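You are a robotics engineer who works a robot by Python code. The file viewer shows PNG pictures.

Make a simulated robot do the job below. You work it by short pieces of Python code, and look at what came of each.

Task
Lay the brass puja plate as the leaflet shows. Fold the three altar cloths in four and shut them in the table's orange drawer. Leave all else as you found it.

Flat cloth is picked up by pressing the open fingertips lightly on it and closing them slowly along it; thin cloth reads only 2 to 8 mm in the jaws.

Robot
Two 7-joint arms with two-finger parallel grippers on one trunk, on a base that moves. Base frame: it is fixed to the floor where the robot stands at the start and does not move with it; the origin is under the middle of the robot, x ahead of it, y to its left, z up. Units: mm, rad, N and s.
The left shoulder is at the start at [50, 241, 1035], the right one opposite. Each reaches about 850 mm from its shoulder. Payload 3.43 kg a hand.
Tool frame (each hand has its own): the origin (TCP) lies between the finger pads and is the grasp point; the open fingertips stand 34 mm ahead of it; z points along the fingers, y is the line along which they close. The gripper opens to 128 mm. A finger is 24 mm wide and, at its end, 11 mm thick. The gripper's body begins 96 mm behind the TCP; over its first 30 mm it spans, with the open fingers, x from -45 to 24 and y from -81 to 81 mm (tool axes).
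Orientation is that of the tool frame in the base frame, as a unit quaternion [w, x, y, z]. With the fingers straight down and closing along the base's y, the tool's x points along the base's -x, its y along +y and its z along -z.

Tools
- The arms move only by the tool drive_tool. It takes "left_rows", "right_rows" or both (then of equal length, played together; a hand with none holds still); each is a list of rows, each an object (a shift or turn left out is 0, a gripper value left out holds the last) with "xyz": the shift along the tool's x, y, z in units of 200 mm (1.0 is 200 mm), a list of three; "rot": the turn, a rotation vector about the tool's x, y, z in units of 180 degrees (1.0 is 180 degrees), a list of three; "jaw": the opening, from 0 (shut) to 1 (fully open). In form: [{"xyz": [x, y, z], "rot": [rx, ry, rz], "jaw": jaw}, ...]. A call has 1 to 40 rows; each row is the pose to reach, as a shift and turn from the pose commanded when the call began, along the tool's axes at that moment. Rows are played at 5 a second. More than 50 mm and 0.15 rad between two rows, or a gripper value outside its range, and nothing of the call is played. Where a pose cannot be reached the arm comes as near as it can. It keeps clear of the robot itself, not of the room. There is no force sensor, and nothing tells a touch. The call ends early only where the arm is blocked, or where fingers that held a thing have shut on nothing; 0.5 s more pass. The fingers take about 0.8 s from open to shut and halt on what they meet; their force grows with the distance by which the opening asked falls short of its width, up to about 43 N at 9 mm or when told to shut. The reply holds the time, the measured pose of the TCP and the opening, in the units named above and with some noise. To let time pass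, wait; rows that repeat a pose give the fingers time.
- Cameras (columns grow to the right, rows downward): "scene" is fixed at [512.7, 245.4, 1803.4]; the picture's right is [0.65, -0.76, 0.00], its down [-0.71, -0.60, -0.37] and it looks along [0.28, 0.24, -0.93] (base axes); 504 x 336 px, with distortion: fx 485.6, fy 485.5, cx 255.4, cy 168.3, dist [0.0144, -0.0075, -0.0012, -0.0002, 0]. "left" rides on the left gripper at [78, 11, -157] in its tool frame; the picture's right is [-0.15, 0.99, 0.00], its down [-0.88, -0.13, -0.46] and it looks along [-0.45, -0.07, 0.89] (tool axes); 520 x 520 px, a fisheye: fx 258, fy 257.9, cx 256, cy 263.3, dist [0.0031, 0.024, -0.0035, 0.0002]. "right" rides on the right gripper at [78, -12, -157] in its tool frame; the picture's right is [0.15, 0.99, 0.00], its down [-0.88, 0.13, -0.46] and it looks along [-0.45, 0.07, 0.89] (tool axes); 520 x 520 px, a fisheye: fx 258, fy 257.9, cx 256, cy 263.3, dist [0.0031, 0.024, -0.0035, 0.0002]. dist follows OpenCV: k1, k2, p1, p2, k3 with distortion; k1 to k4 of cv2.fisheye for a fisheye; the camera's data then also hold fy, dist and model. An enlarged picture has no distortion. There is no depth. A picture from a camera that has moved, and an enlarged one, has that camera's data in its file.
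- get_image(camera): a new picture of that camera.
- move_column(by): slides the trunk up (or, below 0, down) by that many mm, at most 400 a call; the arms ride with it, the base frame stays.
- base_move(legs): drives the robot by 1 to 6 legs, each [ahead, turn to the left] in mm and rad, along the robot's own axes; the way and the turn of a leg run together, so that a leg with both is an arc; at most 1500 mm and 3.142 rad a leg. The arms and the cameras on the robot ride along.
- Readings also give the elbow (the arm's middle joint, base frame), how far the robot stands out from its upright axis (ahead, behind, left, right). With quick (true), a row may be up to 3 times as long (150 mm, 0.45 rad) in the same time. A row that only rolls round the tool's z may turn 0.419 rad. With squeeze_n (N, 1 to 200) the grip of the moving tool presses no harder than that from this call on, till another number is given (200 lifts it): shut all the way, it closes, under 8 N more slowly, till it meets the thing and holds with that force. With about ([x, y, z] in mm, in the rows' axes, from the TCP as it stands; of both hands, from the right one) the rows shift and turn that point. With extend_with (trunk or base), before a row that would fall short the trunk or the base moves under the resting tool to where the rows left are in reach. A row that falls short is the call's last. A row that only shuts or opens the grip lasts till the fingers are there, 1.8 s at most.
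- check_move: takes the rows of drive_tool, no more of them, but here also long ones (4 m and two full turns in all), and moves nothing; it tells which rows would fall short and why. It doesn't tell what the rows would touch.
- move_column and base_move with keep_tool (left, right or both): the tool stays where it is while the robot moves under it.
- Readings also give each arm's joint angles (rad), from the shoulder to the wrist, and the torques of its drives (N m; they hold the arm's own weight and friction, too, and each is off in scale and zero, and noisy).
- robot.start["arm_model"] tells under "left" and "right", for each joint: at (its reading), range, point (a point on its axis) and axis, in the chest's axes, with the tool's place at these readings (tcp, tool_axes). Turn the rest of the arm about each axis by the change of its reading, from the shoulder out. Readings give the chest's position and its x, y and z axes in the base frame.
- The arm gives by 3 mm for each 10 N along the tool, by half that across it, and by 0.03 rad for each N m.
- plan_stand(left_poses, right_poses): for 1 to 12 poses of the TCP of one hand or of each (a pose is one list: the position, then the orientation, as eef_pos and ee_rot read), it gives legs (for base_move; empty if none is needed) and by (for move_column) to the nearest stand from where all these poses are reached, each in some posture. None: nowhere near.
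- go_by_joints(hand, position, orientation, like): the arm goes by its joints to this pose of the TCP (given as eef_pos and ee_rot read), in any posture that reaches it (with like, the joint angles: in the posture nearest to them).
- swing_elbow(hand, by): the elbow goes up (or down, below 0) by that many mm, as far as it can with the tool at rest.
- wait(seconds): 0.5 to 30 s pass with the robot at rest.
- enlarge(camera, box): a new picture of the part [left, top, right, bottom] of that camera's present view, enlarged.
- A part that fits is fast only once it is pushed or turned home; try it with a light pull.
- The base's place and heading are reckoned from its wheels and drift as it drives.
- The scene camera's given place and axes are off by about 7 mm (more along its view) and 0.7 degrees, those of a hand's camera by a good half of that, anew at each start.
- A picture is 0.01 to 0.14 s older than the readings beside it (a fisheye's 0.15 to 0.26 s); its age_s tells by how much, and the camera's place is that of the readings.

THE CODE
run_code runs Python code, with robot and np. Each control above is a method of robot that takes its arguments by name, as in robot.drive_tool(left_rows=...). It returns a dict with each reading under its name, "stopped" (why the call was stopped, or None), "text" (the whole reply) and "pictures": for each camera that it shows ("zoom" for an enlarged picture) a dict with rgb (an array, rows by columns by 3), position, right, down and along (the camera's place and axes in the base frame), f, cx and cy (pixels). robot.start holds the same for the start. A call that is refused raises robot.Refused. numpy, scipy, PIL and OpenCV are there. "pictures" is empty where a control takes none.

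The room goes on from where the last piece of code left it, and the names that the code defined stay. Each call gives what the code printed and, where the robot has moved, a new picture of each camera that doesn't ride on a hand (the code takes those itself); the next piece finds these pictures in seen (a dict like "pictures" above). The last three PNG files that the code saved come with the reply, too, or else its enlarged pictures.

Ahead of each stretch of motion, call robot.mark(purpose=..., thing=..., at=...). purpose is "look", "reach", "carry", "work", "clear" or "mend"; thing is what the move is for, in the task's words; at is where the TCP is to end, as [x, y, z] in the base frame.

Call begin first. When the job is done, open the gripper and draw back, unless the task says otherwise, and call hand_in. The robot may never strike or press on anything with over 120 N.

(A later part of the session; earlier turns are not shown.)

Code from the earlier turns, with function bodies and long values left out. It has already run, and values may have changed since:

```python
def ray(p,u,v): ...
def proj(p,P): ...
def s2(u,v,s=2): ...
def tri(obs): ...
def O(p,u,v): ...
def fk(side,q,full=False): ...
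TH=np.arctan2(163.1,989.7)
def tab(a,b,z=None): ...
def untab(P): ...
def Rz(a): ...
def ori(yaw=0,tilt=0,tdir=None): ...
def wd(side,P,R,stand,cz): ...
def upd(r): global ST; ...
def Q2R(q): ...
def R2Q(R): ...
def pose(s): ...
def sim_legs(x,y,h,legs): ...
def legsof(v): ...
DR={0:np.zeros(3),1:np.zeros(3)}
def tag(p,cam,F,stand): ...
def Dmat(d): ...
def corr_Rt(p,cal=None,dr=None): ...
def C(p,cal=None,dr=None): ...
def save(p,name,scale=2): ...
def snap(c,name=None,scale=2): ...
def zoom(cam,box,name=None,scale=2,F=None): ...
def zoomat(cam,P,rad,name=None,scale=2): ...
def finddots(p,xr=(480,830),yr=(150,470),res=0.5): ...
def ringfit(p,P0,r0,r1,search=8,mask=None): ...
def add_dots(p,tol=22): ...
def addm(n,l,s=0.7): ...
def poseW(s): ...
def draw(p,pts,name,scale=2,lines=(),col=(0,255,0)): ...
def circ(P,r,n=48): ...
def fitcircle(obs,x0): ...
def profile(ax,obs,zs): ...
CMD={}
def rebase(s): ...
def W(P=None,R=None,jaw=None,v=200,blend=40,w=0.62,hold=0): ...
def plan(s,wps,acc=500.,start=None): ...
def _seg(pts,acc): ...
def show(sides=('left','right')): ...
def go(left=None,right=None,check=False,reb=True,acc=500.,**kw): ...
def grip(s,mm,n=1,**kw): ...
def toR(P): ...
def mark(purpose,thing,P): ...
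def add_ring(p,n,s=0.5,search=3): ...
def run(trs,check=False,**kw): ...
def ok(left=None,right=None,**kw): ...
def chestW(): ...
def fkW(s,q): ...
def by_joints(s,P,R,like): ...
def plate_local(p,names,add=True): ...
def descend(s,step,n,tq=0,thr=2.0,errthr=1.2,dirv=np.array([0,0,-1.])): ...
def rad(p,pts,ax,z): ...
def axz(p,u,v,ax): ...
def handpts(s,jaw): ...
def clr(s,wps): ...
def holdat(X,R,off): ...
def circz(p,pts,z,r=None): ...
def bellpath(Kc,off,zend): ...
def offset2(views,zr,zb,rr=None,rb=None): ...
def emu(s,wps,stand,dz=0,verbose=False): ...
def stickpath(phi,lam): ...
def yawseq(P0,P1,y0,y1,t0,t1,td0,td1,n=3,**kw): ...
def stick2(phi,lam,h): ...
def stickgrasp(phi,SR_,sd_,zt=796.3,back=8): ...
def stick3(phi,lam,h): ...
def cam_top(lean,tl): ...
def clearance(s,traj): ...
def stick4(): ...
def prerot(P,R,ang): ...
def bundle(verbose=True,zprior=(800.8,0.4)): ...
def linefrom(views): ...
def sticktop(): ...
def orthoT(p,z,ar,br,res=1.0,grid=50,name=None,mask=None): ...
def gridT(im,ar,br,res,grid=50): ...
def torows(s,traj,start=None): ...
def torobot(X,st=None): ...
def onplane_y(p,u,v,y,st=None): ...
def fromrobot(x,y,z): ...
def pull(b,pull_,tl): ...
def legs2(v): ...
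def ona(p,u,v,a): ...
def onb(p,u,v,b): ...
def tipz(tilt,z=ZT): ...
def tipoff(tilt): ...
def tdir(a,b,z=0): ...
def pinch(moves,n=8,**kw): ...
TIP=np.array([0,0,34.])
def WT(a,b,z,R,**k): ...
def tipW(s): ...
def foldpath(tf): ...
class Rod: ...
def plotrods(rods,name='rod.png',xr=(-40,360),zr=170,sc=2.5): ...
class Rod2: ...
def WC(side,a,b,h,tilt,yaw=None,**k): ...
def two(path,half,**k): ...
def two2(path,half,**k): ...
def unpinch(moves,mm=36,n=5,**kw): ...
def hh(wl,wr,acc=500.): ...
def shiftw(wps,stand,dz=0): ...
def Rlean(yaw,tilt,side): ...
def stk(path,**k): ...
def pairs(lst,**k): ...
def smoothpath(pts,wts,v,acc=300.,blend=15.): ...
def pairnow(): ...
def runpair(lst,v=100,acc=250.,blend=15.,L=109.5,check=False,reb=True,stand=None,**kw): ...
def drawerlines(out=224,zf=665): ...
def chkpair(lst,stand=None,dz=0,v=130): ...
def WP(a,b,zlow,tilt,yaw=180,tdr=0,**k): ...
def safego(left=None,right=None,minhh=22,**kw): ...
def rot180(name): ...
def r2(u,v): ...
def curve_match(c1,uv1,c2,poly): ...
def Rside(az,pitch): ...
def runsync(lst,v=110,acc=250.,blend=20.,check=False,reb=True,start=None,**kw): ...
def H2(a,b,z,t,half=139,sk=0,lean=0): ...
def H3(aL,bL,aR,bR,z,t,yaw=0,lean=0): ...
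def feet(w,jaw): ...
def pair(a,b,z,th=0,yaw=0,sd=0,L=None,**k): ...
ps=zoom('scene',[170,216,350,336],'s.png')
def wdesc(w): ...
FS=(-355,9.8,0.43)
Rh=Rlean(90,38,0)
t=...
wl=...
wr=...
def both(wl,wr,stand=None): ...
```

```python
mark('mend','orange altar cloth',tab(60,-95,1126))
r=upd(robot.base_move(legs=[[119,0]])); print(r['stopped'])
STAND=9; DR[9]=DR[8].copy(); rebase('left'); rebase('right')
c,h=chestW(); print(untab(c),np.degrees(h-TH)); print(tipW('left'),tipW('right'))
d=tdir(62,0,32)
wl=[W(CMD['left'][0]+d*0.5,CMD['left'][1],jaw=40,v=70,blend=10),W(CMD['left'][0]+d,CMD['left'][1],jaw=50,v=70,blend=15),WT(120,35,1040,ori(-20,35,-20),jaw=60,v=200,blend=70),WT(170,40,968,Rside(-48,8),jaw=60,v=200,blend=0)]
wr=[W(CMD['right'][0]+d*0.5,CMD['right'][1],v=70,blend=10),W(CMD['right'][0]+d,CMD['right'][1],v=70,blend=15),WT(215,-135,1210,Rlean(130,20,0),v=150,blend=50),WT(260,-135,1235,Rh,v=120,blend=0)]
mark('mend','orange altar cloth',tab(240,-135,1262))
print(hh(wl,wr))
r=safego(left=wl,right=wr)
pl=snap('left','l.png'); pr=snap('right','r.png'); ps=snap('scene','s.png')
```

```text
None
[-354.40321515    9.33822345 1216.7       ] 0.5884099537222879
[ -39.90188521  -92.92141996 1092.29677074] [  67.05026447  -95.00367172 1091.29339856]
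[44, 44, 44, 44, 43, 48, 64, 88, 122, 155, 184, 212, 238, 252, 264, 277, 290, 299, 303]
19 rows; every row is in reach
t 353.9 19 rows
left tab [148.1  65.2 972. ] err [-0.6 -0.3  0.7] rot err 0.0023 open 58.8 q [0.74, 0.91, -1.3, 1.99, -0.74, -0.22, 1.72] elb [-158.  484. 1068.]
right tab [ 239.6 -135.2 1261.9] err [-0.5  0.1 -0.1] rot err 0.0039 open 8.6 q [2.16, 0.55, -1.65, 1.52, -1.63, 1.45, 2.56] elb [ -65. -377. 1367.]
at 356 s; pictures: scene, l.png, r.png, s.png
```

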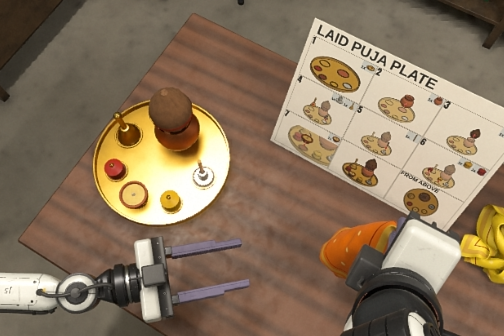

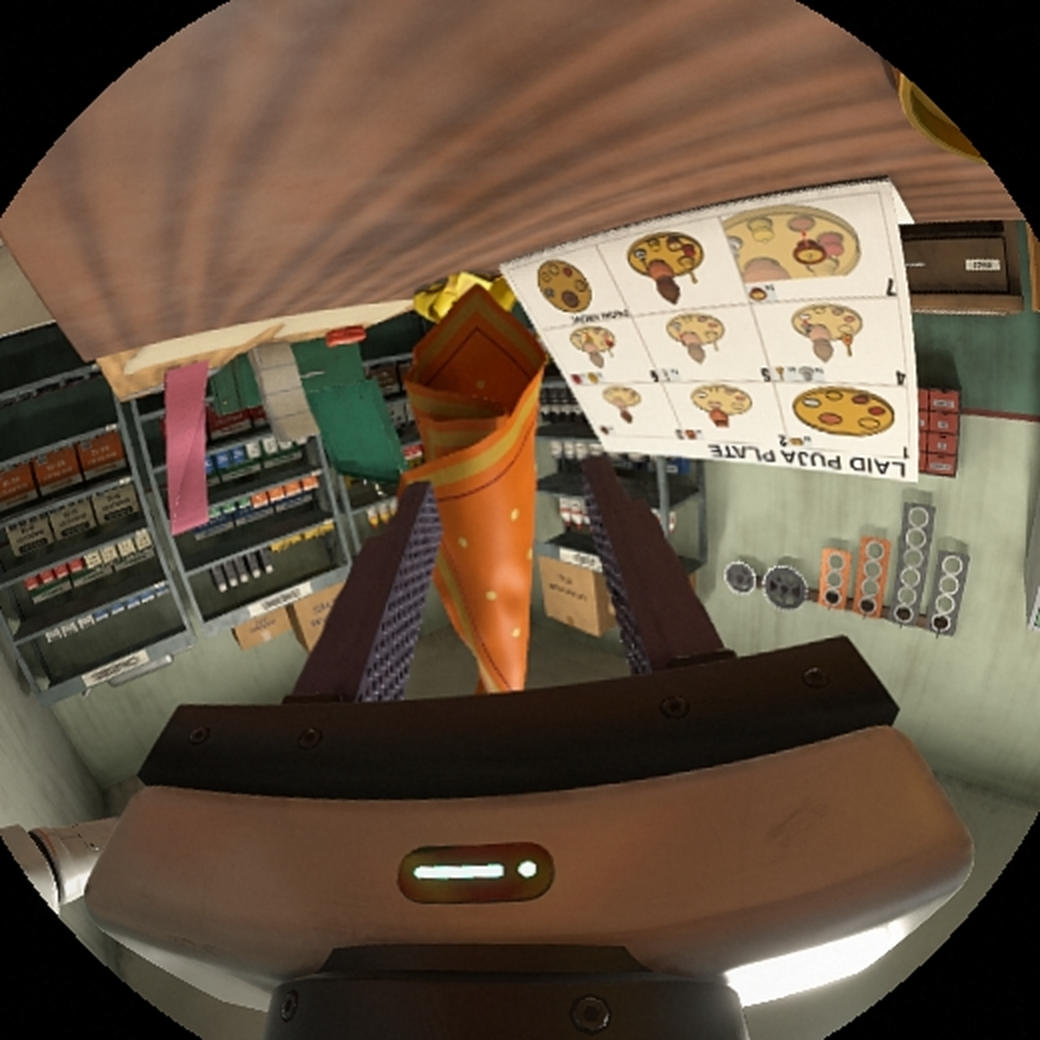

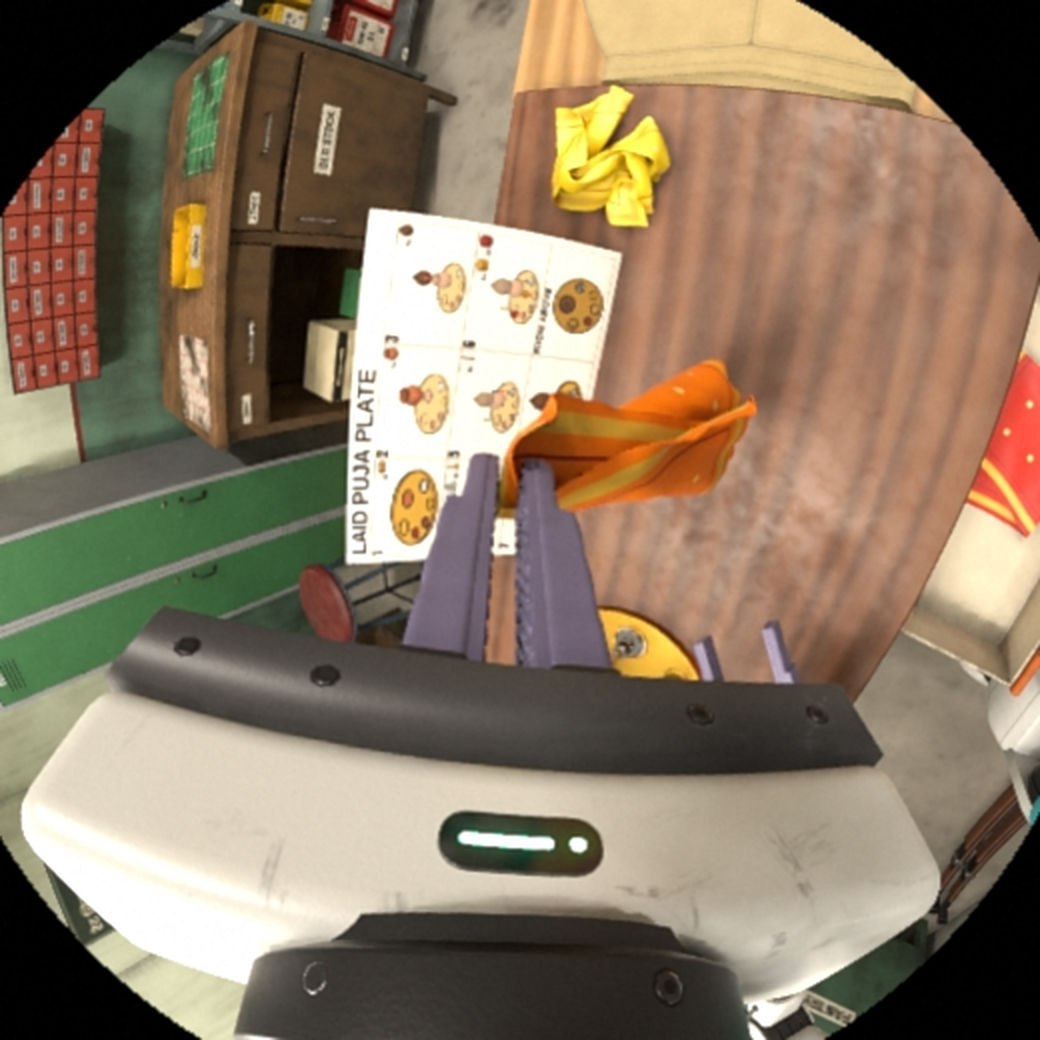

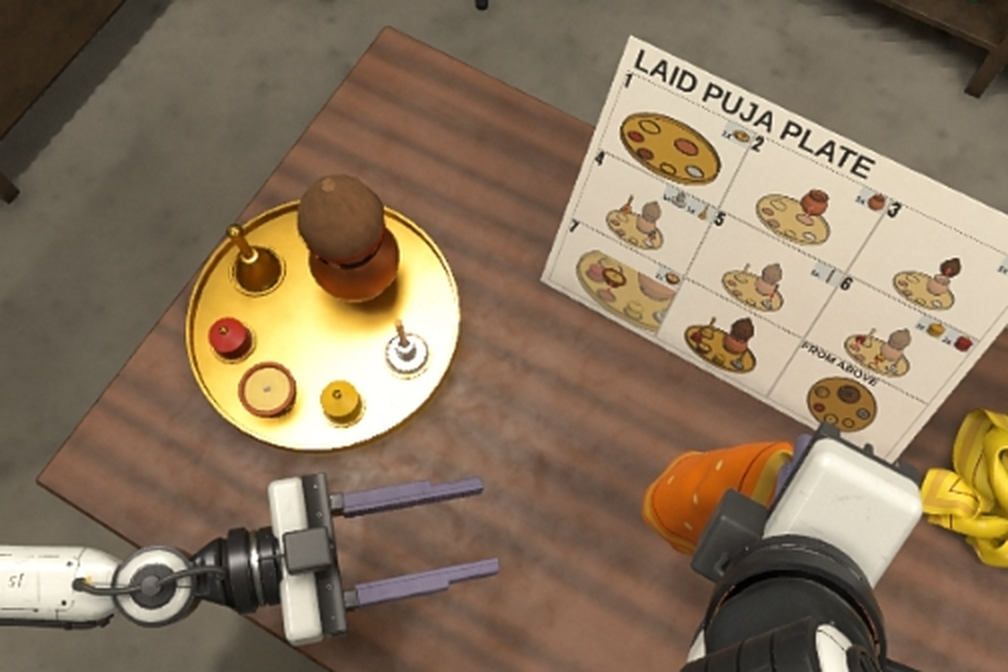

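```python
zl=zoom('left',[170,135,390,355],None); zr=zoom('right',[240,150,400,310],'zr.png')
zl=zoom('left',[180,185,290,295],'zl.png')
zl2=zoom('left',[130,130,360,360],'zl2.png')
```

```text
at 356 s; pictures: zr.png, zl.png, zl2.png
```

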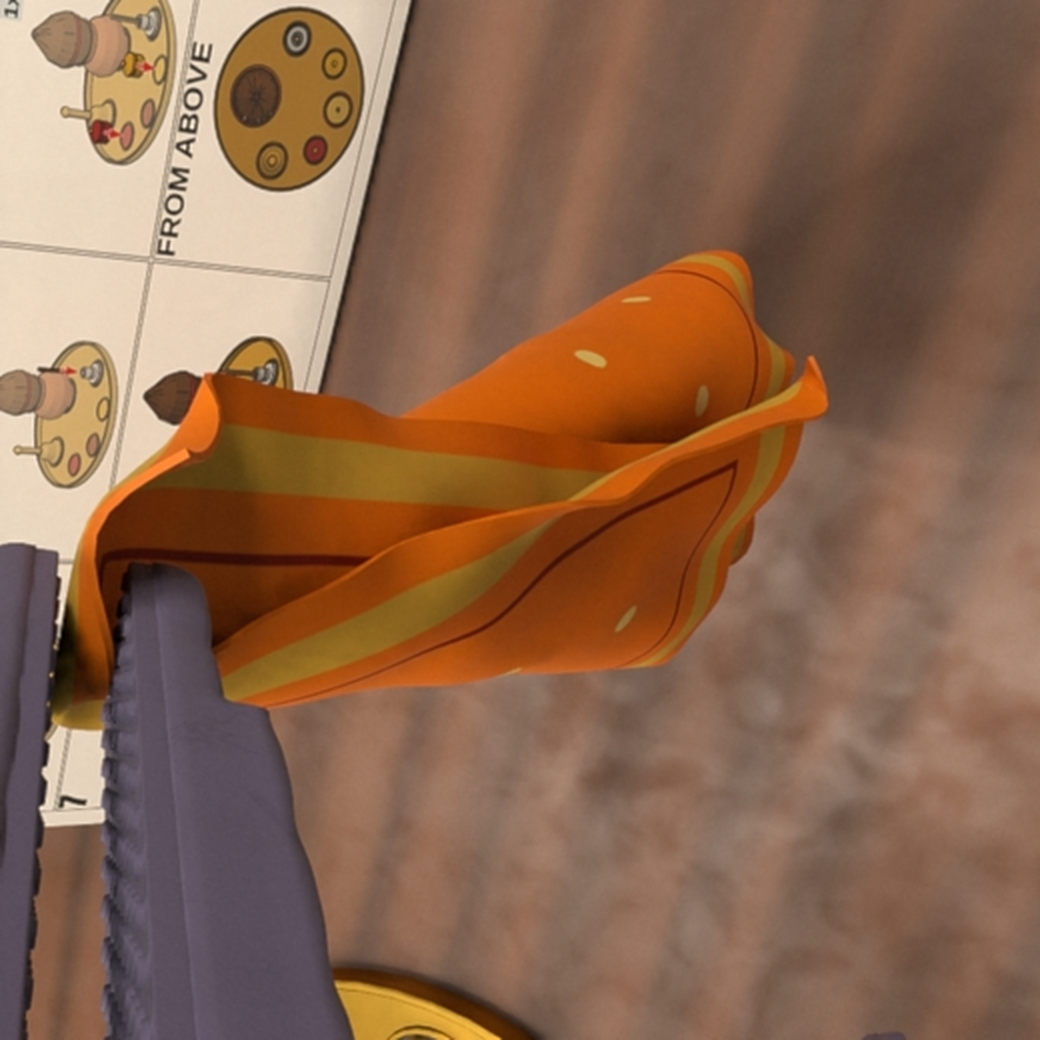

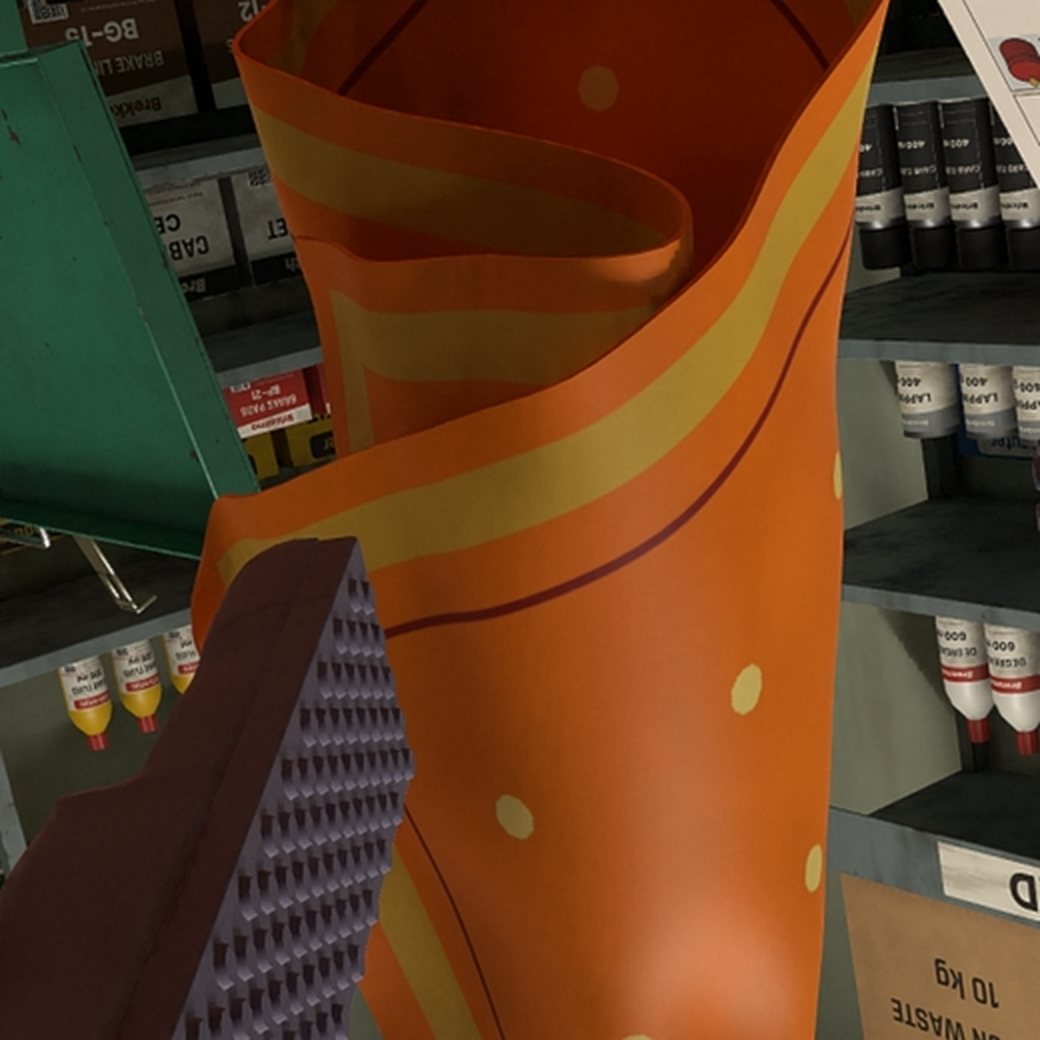

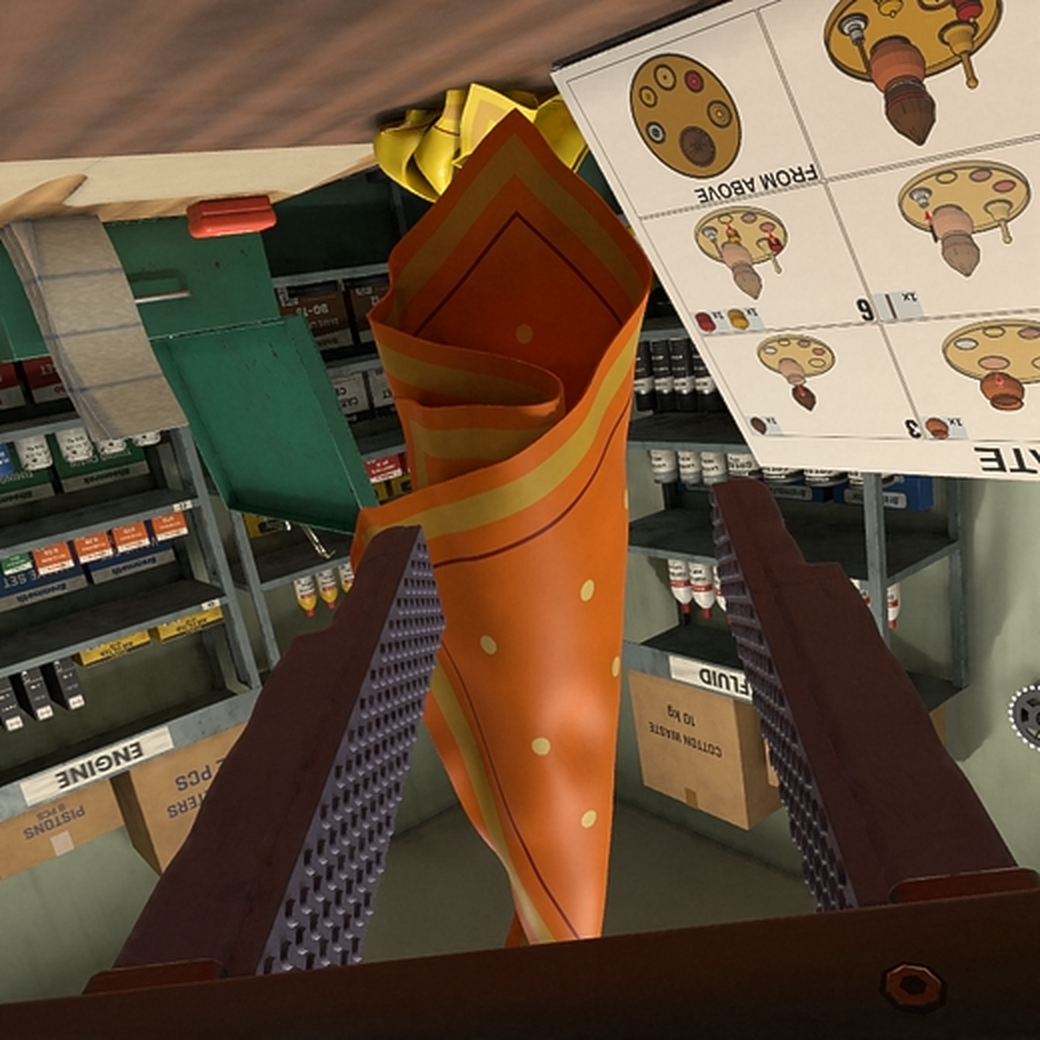

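```python
X,e=tri([(C(zl),*s2(215,497)),(C(zr),*s2(810,357))]); print('C2',untab(X).round(1),e, np.linalg.norm(untab(X)-tipW('right')))
# lower edge C2->C3 : left picture points, right picture polyline
Le=[(260,490),(350,457),(450,420),(550,385),(620,345),(700,275)]
Re=[(810,357),(826,400),(805,425),(796,465),(770,505),(735,545),(722,590),(700,630),(665,662)]
try: print(curve_match(zl,Le,zr,Re))
except Exception as ex: print('err',ex)
```

```text
C2 [ 225.8 -166.   988.7] [1.1, 1.1] 250.65631635699134
err O() takes 3 positional arguments but 7 were given
at 356 s; pictures: none, as the robot has not moved
```

```python
for p in Le: print('low',p,curve_match(zl,p,zr,Re))
# red line of the lower edge
Rr_=[(737,463),(728,500),(712,535),(690,570),(680,610),(660,645),(625,665)]
for p in [(390,635),(470,615),(560,587),(640,545),(720,485)]: print('red',p,curve_match(zl,p,zr,Rr_))
# upper edge C2->C1
Ru=[(810,357),(826,400),(800,415),(740,430),(680,455),(625,497),(540,507),(470,522),(400,545),(355,570),(300,605),(220,645)]
for p in [(193,610),(360,990)]: print('up',p,curve_match(zl,p,zr,Ru))
for p in [(430,740),(470,810),(505,870)]: print('up2',p,curve_match(zl2,p,zr,Ru))
print('dot',untab(tri([O(zl,514,816),O(zr,626,618)])[0]).round(1),tri([O(zl,514,816),O(zr,626,618)])[1])
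print(tipW('right'),tipW('left'))
```

```text
low (260, 490) (array([ 226.9, -143.7,  987.7]), 0.1, array([796., 465.]))
low (350, 457) (array([ 233.1, -123.6,  982.4]), 0.0, array([750., 528.]))
low (450, 420) (array([236.3, -97.6, 975.9]), 0.0, array([712., 608.]))
low (550, 385) (array([242.8, -79.8, 971.4]), 0.0, array([674., 654.]))
low (620, 345) (array([247.7, -72.8, 965.9]), 2.8, array([665., 662.]))
low (700, 275) (array([253.2, -66.1, 956. ]), 7.3, array([665., 662.]))
red (390, 635) (array([ 235.5, -126.6, 1012.9]), 0.1, array([713., 534.]))
red (470, 615) (array([ 237.9, -105. , 1007.6]), 0.0, array([681., 605.]))
red (560, 587) (array([ 243.6,  -87.5, 1002.7]), 0.0, array([645., 653.]))
red (640, 545) (array([250.7, -78.7, 996.8]), 2.1, array([625., 665.]))
red (720, 485) (array([256.4, -71.8, 987.4]), 6.8, array([625., 665.]))
up (193, 610) (array([ 221.6, -164.8, 1009. ]), 0.8, array([825., 398.]))
up (360, 990) (array([ 232.3, -157. , 1083.6]), 0.1, array([680., 455.]))
up2 (430, 740) (array([ 232.6, -155.2, 1093.3]), 0.0, array([662., 469.]))
up2 (470, 810) (array([ 241.8, -150.2, 1130.4]), 0.1, array([544., 507.]))
up2 (505, 870) (array([ 251.3, -146.4, 1165.1]), 0.1, array([412., 541.]))
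dot [ 241.4 -108.2 1043.3] [0.5, 0.5]
[ 260.43338419 -135.1616865  1235.05257616] [170.62853433  40.20901281 967.20550137]
at 356 s; pictures: none, as the robot has not moved
```

```python
def chk1(s,wps):
    rebase(s); tr=plan(s,wps); n=len(tr); step=int(np.ceil(n/40)); idx=list(range(n-1,-1,-step))[::-1]
    t=robot.check_move(**{s+'_rows':torows(s,[tr[i] for i in idx])})['text']
    return 'ok' if 'short' not in t else t.replace('(1 is at the shoulder)','')[20:140]+' /%d'%n
for psi in (50,65,80,95):
    for (a,b) in [(260,-135),(270,-90),(240,-90),(240,-50)]:
        R=Rz(np.radians(-psi))@Rh
        print(psi,a,b,chk1('right',[WT(a,b,1235,R,v=100,blend=0)]))
```

```text
50 260 -135 l short: row 8 (row 8: joint 3, 7 at its end ; short by 3.0 mm and 0.122 rad; another posture of the arm reaches the las /8
50 270 -90 l short: row 7, 8 (row 7: joint 6, 7 at its end ; short by 4.0 mm and 0.07 rad; another posture of the arm reaches the l /8
50 240 -90 l short: row 7, 8 (row 7: joint 3, 7 at its end ; short by 7.0 mm and 0.105 rad; another posture of the arm reaches the  /8
50 240 -50 l short: row 7, 8 (row 7: joint 3, 7 at its end ; short by 10.0 mm and 0.087 rad; another posture of the arm reaches the /8
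65 260 -135 l short: row 7, 8, 9, 10 (row 7: joint 3, 7 at its end ; short by 1.0 mm and 0.07 rad; another posture of the arm reache /10
65 270 -90 l short: row 7, 8, 9, 10 (row 7: joint 6, 7 at its end ; short by 5.0 mm and 0.087 rad; no clear posture reaches the las /10
65 240 -90 l short: row 7, 8, 9, 10 (row 7: joint 3, 7 at its end ; short by 6.0 mm and 0.105 rad; another posture of the arm reach /10
65 240 -50 l short: row 7, 8, 9, 10 (row 7: joint 3, 7 at its end ; short by 9.0 mm and 0.105 rad; no clear posture reaches the las /10
80 260 -135 l short: row 7, 8, 9, 10, 11, 12 (row 7: joint 3, 7 at its end ; short by 1.0 mm and 0.07 rad; no clear posture reaches  /12
80 270 -90 l short: row 7, 8, 9, 10, 11, 12 (row 7: joint 6, 7 at its end ; short by 5.0 mm and 0.122 rad; no clear posture reaches /12
80 240 -90 l short: row 7, 8, 9, 10, 11, 12 (row 7: joint 3, 7 at its end ; short by 5.0 mm and 0.105 rad; no clear posture reaches /12
80 240 -50 l short: row 6, 7, 8, 9, 10, 11, 12 (row 6: joint 6, 7 at its end ; short by 7.0 mm and 0.087 rad; no clear posture reac /12
95 260 -135 l short: row 7, 8, 9, 10, 11, 12, 13, 14 (row 7: joint 3, 7 at its end ; short by 2.0 mm and 0.07 rad; no clear posture  /14
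95 270 -90 l short: row 7, 8, 9, 10, 11, 12, 13, 14 (row 7: joint 6, 7 at its end ; short by 5.0 mm and 0.122 rad; no clear posture /14
95 240 -90 l short: row 7, 8, 9, 10, 11, 12, 13, 14 (row 7: joint 3, 7 at its end ; short by 4.0 mm and 0.105 rad; no clear posture /14
95 240 -50 l short: row 7, 8, 9, 10, 11, 12, 13, 14 (row 7: joint 3, 7 at its end ; short by 6.0 mm and 0.105 rad; no clear posture /14
at 356 s; pictures: scene
```

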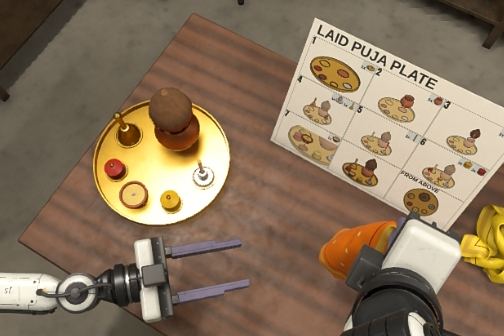

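```python
o,d=ray(C(zl),*s2(295,238))
for t in range(300,460,20):
    X=o+d*t; uv=proj(C(zr),X)[0]*2
    print(t,untab(X).round(0),uv.round(), round(np.linalg.norm(untab(X)-tipW('right'))))
R4=[(208,375),(300,395),(400,415),(520,430),(660,445),(760,440)]
for p in [(335,440),(325,350),(295,238)]: print(p,curve_match(zl,p,zr,R4))
R5=[(660,272),(700,253),(735,255),(750,275),(755,320),(790,355),(800,380)]
for p in [(240,40),(300,80),(400,110)]: print('lobe',p,curve_match(zl,p,zr,R5))
for psi in (32,38,42):
    for (a,b) in [(260,-135),(280,-100),(290,-70)]:
        print(psi,a,b,chk1('right',[WT(a,b,1235,Rz(np.radians(-psi))@Rh,v=100,blend=0)]))
```

```text
300 [193. -61. 938.] [823. 722.] 313
320 [203. -78. 940.] [810. 660.] 306
340 [213. -95. 942.] [797. 596.] 300
360 [ 223. -113.  944.] [783. 531.] 295
380 [ 233. -130.  945.] [769. 465.] 291
400 [ 243. -147.  947.] [755. 397.] 289
420 [ 252. -165.  949.] [741. 328.] 288
440 [ 262. -182.  951.] [726. 258.] 288
(335, 440) (array([ 243.1, -145.1,  983.4]), 0.1, array([739., 441.]))
(325, 350) (array([ 244. , -143.3,  968.4]), 0.2, array([748., 441.]))
(295, 238) (array([ 243.4, -141.9,  950.2]), 1.5, array([760., 440.]))
lobe (240, 40) (array([ 247.9, -157.7,  918.7]), 0.0, array([796., 371.]))
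lobe (300, 80) (array([ 274. , -186. ,  927.2]), 0.1, array([734., 255.]))
lobe (400, 110) (array([ 289.3, -179.1,  935.2]), 0.1, array([667., 269.]))
32 260 -135 ok
32 280 -100 ok
32 290 -70 ok
38 260 -135 ok
38 280 -100 ok
38 290 -70 ok
42 260 -135 ok
42 280 -100 ok
42 290 -70 ok
at 356 s; pictures: scene
```

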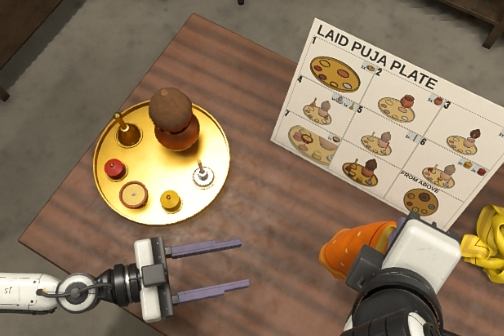

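```python
def c2pred(a,b,psi):
    v=Rz(np.radians(-psi))@np.array([225.8-260.4,-166+135.2,0]); return np.array([a+v[0],b+v[1],989.])
for (a,b,psi) in [(290,-70,42),(290,-70,48),(290,-30,42),(290,-30,36),(310,-40,42),(310,0,38)]:
    rr=chk1('right',[WT(a,b,1235,Rz(np.radians(-psi))@Rh,v=100,blend=0)]); out=[]
    c=c2pred(a,b,psi)
    for az in (12,20,28):
        u=np.array([np.cos(np.radians(az)),np.sin(np.radians(az)),0]); R=Rside(az,5)
        out.append((az,chk1('left',[WT(*(c-50*u+[0,0,14]),R,v=150,blend=5),WT(*(c+25*u+[0,0,10]),R,v=60,blend=0)])[:60]))
    print(a,b,psi,rr[:50],out)
```

```text
290 -70 42 ok [(12, 'ok'), (20, ' short: row 10, 11, 12, 13, 14, 15, 16, 17 (row 10: the arm '), (28, ' short: row 10, 11, 12, 13, 14, 15, 16, 17, 18 (row 10: the ')]
290 -70 48 ok [(12, 'ok'), (20, ' short: row 10, 11, 12, 13, 14, 15, 16, 17 (row 10: the arm '), (28, ' short: row 10, 11, 12, 13, 14, 15, 16, 17, 18 (row 10: the ')]
290 -30 42 l short: row 7 (row 7: the arm would meet the robo [(12, 'ok'), (20, 'ok'), (28, ' short: row 11, 12, 13, 14, 15, 16, 17, 18 (row 11: the arm ')]
290 -30 36 ok [(12, 'ok'), (20, 'ok'), (28, ' short: row 11, 12, 13, 14, 15, 16, 17, 18 (row 11: the arm ')]
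310 -40 42 l short: row 7 (row 7: the arm would meet the robo [(12, 'ok'), (20, " short: row 11 (row 11: the arm would meet the robot's body;"), (28, ' short: row 11, 12, 13, 14, 15, 16, 17, 18 (row 11: the arm ')]
310 0 38 l short: row 8, 9 (row 8: the arm would meet the r [(12, 'ok'), (20, 'ok'), (28, ' short: row 12, 13, 14, 15, 16, 17, 18 (row 12: the arm woul')]
at 356 s; pictures: scene
```

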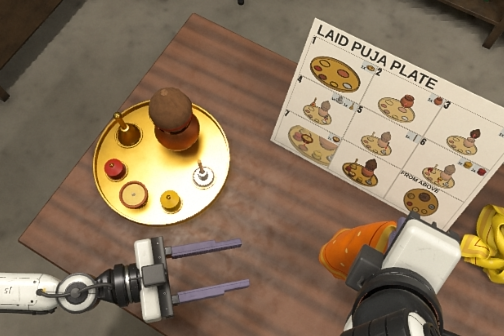

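```python
a,b,psi,az=287,-70,47,12
c=c2pred(a,b,psi); u=np.array([np.cos(np.radians(az)),np.sin(np.radians(az)),0]); RL=Rside(az,8); Rh2=Rz(np.radians(-psi))@Rh
wl=[WT(*(c-52*u+[0,0,20]),RL,jaw=46,v=150,blend=0)]; wr=[WT(a,b,1235,Rh2,v=70,blend=0,w=0.45)]
mark('mend','orange altar cloth',tab(*(c-10*u+[0,0,14])))
r=safego(left=wl,right=wr)
zl=zoom('left',[170,150,350,330],'zl.png'); zr=zoom('right',[240,150,400,310],'zr.png'); print(c)
```

```text
10 rows; every row is in reach
t 358.7 10 rows
left tab [ 156.6  -83.3 1014.4] err [ 0.5 -0.2 -0.7] rot err 0.0026 open 46.8 q [0.76, -0.22, -1.41, 1.47, -0.74, -1.75, 1.39] elb [ -91.  161. 1002.]
right tab [ 272.4  -55.2 1261.9] err [ 0.2  0.5 -0.1] rot err 0.011 open 8.4 q [2.01, -0.22, -1.52, 0.55, -2.0, 1.88, 3.0] elb [ -26. -145. 1343.]
[240.87716273 -65.70071141 989.        ]
at 360 s; pictures: scene, zl.png, zr.png
```

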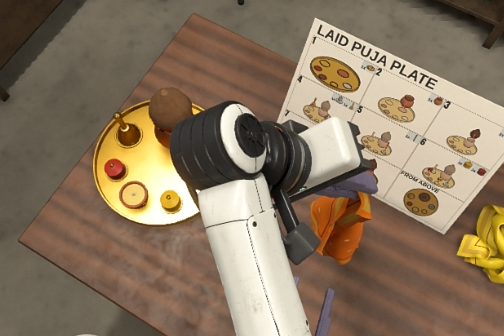

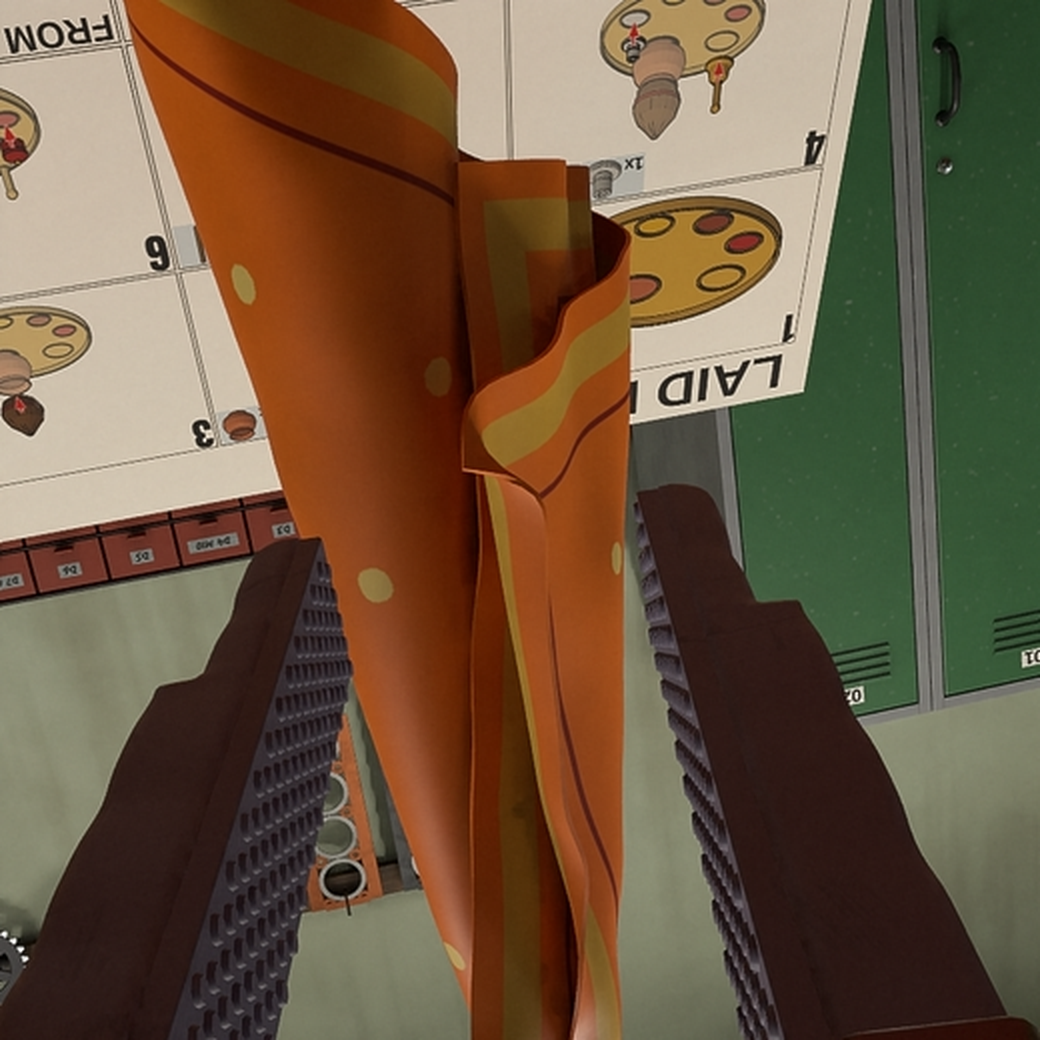

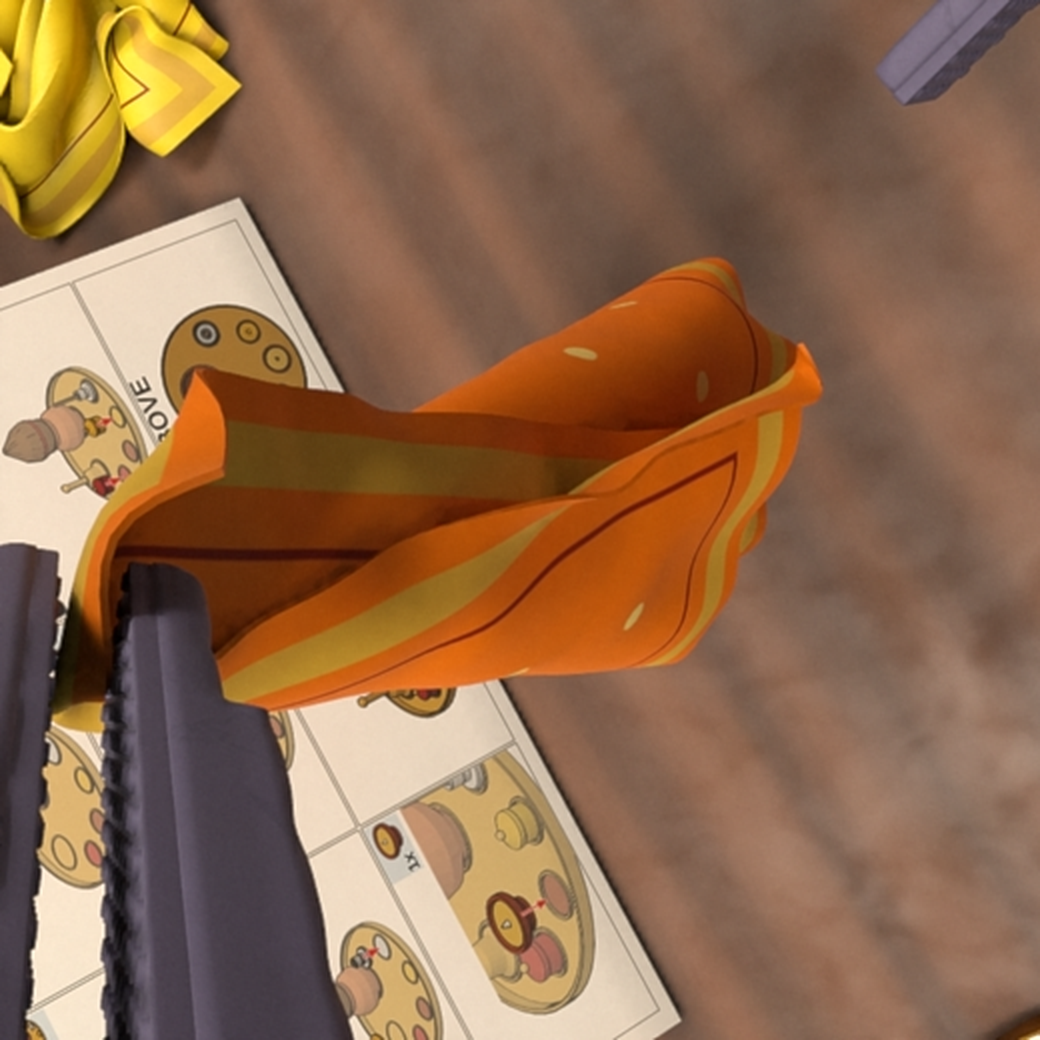

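```python
PL,RLn=poseW('left'); tipL=PL+RLn@TIP
def inL(X): return (RLn.T@(X-tipL)).round(1)
X,e=tri([O(zl,463,469),O(zr,803,343)]); print('C2',untab(X).round(1),e,inL(X))
Xr,e=tri([O(zl,541,496),O(zr,737,455)]); print('red corner',untab(Xr).round(1),e,inL(Xr))
R4=[(208,372),(300,390),(400,410),(520,420),(660,430),(760,425)]
for p in [(460,162),(470,340),(478,560),(472,700)]:
    q=curve_match(zl,p,zr,R4); print('C4 edge',p,q,inL(tab(*q[0])))
Ru=[(803,343),(822,380),(815,400),(740,420),(680,445),(625,490),(540,500),(470,515),(400,545)]
for p in [(480,475),(495,560),(520,700),(555,850)]:
    q=curve_match(zl,p,zr,Ru); print('C2 up edge',p,q,inL(tab(*q[0])))
Re=[(803,343),(822,380),(803,410),(796,460),(770,500),(738,545),(735,590),(705,630),(680,660)]
for p in [(470,400),(510,372),(555,335),(600,280)]:
    q=curve_match(zl,p,zr,Re); print('C2 low edge',p,q,inL(tab(*q[0])))
print('dot',inL(tri([O(zl,438,377),O(zr,702,385)])[0]),inL(tri([O(zl,376,585),O(zr,580,353)])[0]))
```

```text
C2 [ 247.   -75.9 1004.9] [1.5, 1.5] [ -3.  -11.4  56.4]
red corner [ 269.   -58.8 1017.6] [0.5, 0.5] [-19.    0.8  79.5]
C4 edge (460, 162) (array([278.8, -64.5, 950.3]), 0.0, array([760., 425.])) [46.5 -6.8 97.1]
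C4 edge (470, 340) (array([277.9, -67.9, 984.6]), 0.1, array([722., 427.])) [12.7 -9.9 90.8]
C4 edge (478, 560) (array([ 278.4,  -73.3, 1031.1]), 0.0, array([654., 430.])) [-33.2 -15.3  83.8]
C4 edge (472, 700) (array([ 279.6,  -79.5, 1063.1]), 0.0, array([590., 425.])) [-64.9 -21.6  79.3]
C2 up edge (480, 475) (array([ 246.5,  -74.4, 1006.6]), 0.1, array([803., 343.])) [-4.6 -9.8 56. ]
C2 up edge (495, 560) (array([ 296.9,  -67.1, 1036.6]), 0.0, array([593., 494.])) [-41.4 -13.1 102.2]
C2 up edge (520, 700) (array([ 289.1,  -67.3, 1069. ]), 0.0, array([572., 496.])) [-72.4 -11.7  90.2]
C2 up edge (555, 850) (array([ 277.5,  -66.1, 1103.4]), 0.0, array([561., 498.])) [-104.9   -8.1   74.4]
C2 low edge (470, 400) (array([249.5, -73.9, 992.9]), 0.1, array([805., 348.])) [ 8.5 -9.9 60.9]
C2 low edge (510, 372) (array([250.8, -65.4, 989.2]), 0.1, array([821., 378.])) [11.8 -1.9 64.4]
C2 low edge (555, 335) (array([264.5, -53. , 985.2]), 0.1, array([798., 448.])) [13.5  7.4 80.8]
C2 low edge (600, 280) (array([293. , -35.4, 978.1]), 0.0, array([737., 554.])) [ 16.2  18.8 113. ]
dot [  7.3 -19.1  85.2] [-36.  -39.9  83.4]
at 360 s; pictures: none, as the robot has not moved
```

```python
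rebase('left'); P,R=CMD['left']
T=P+R@np.array([-1.5,-3,78])
mark('mend','orange altar cloth',T)
r=safego(left=[W(T,R,jaw=36,v=70,blend=0),W(T,R,jaw=0,v=70,blend=0)])
zl=zoom('left',[170,150,350,330],'zl.png'); zr=zoom('right',[240,110,440,310],'zr.png')
```

```text
7 rows; every row is in reach
t 363.3 7 rows
left tab [ 232.9  -70.2 1005.3] err [ 0.1 -0.1 -0.2] rot err 0.0063 open 2.2 q [0.83, -0.22, -1.32, 1.27, -0.67, -1.56, 1.45] elb [ -73.  166. 1019.]
at 365 s; pictures: scene, zl.png, zr.png
```

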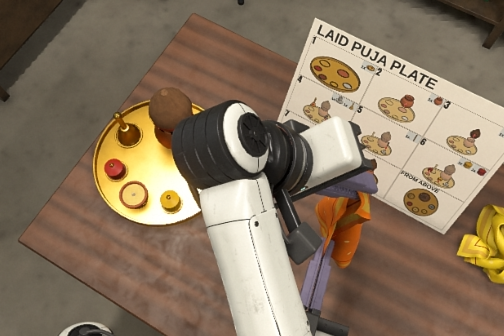

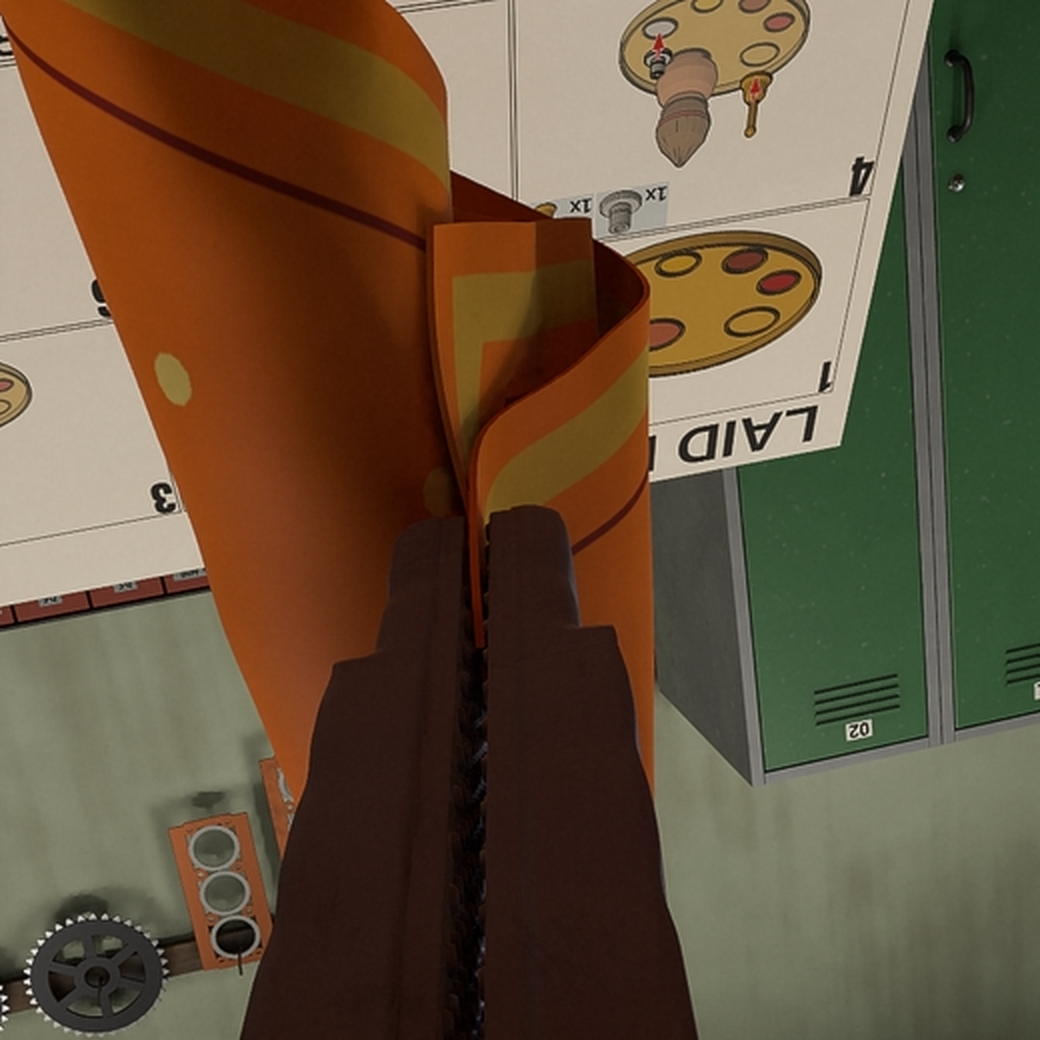

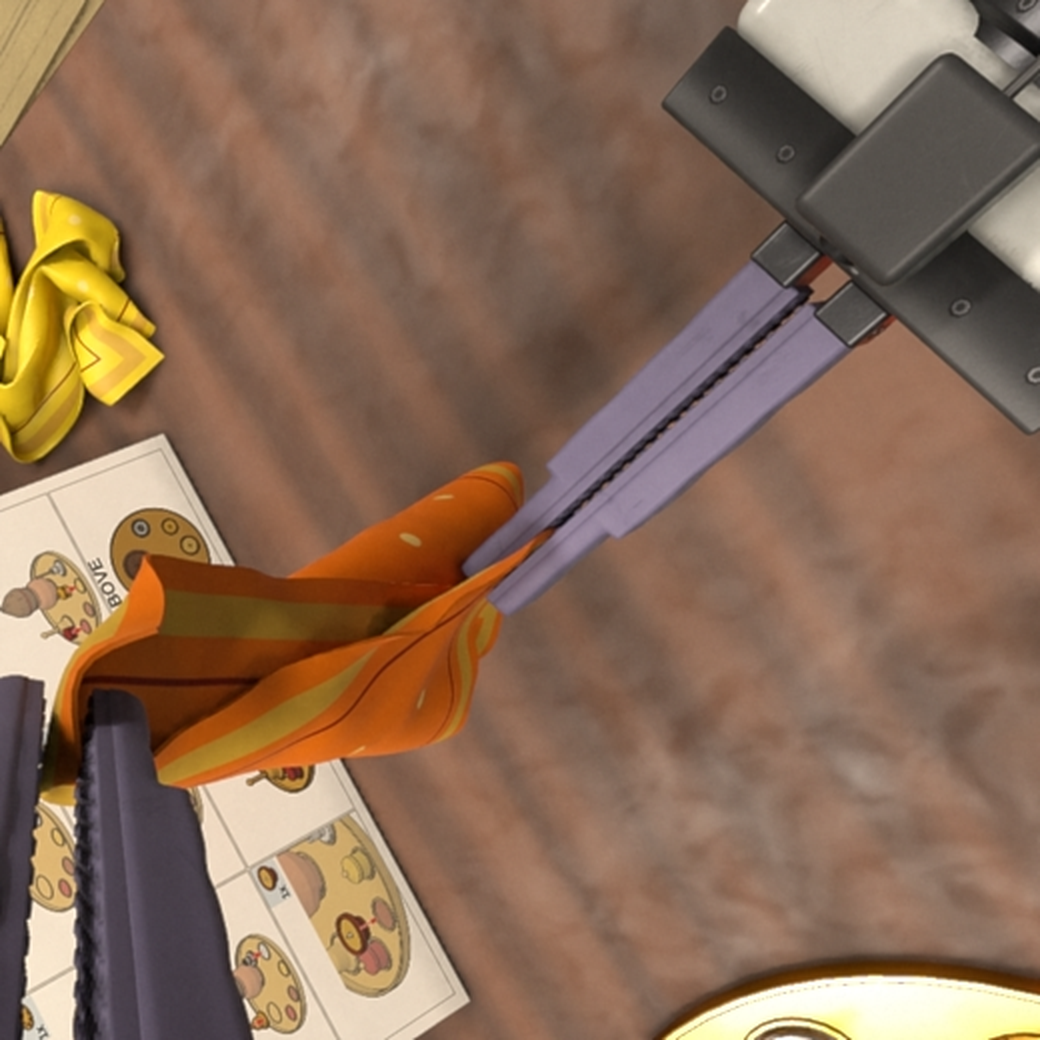

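```python
sp=[((235,5,1012),Rside(-35,-4),(268,-85,1228),Rz(np.radians(-20))@Rh),
    ((222,80,1050),Rside(-78,6),(248,-92,1205),Rlean(90,34,0)),
    ((225,128,1105),Rlean(-90,10,45),(235,-98,1165),Rlean(90,28,0)),
    H2(228,22,1128,20,123)]
if runsync(sp,v=150,check=True):
    mark('mend','orange altar cloth',tab(217,145,1160))
    r=runsync(sp,v=150)
    pl=snap('left','l.png'); pr=snap('right','r.png'); ps=snap('scene','s.png')
```

```text
span 227..246 hands 146 {'left': {}, 'right': {}}
27 rows; every row is in reach
span 227..246 hands 146 {'left': {}, 'right': {}}
27 rows; every row is in reach
t 371.3 27 rows
left tab [ 217.   144.5 1159.7] err [-0.7  0.4  0.2] rot err 0.0069 open 2.2 q [1.83, 0.47, -1.43, 1.44, -1.66, 1.66, 2.52] elb [ -24.  373. 1294.]
right tab [ 216.  -101.  1159.9] err [0.3 0.1 0. ] rot err 0.0061 open 8.6 q [1.75, 0.42, -1.3, 1.44, -1.76, 1.75, 2.56] elb [ -10. -341. 1274.]
at 372 s; pictures: scene, l.png, r.png, s.png
```

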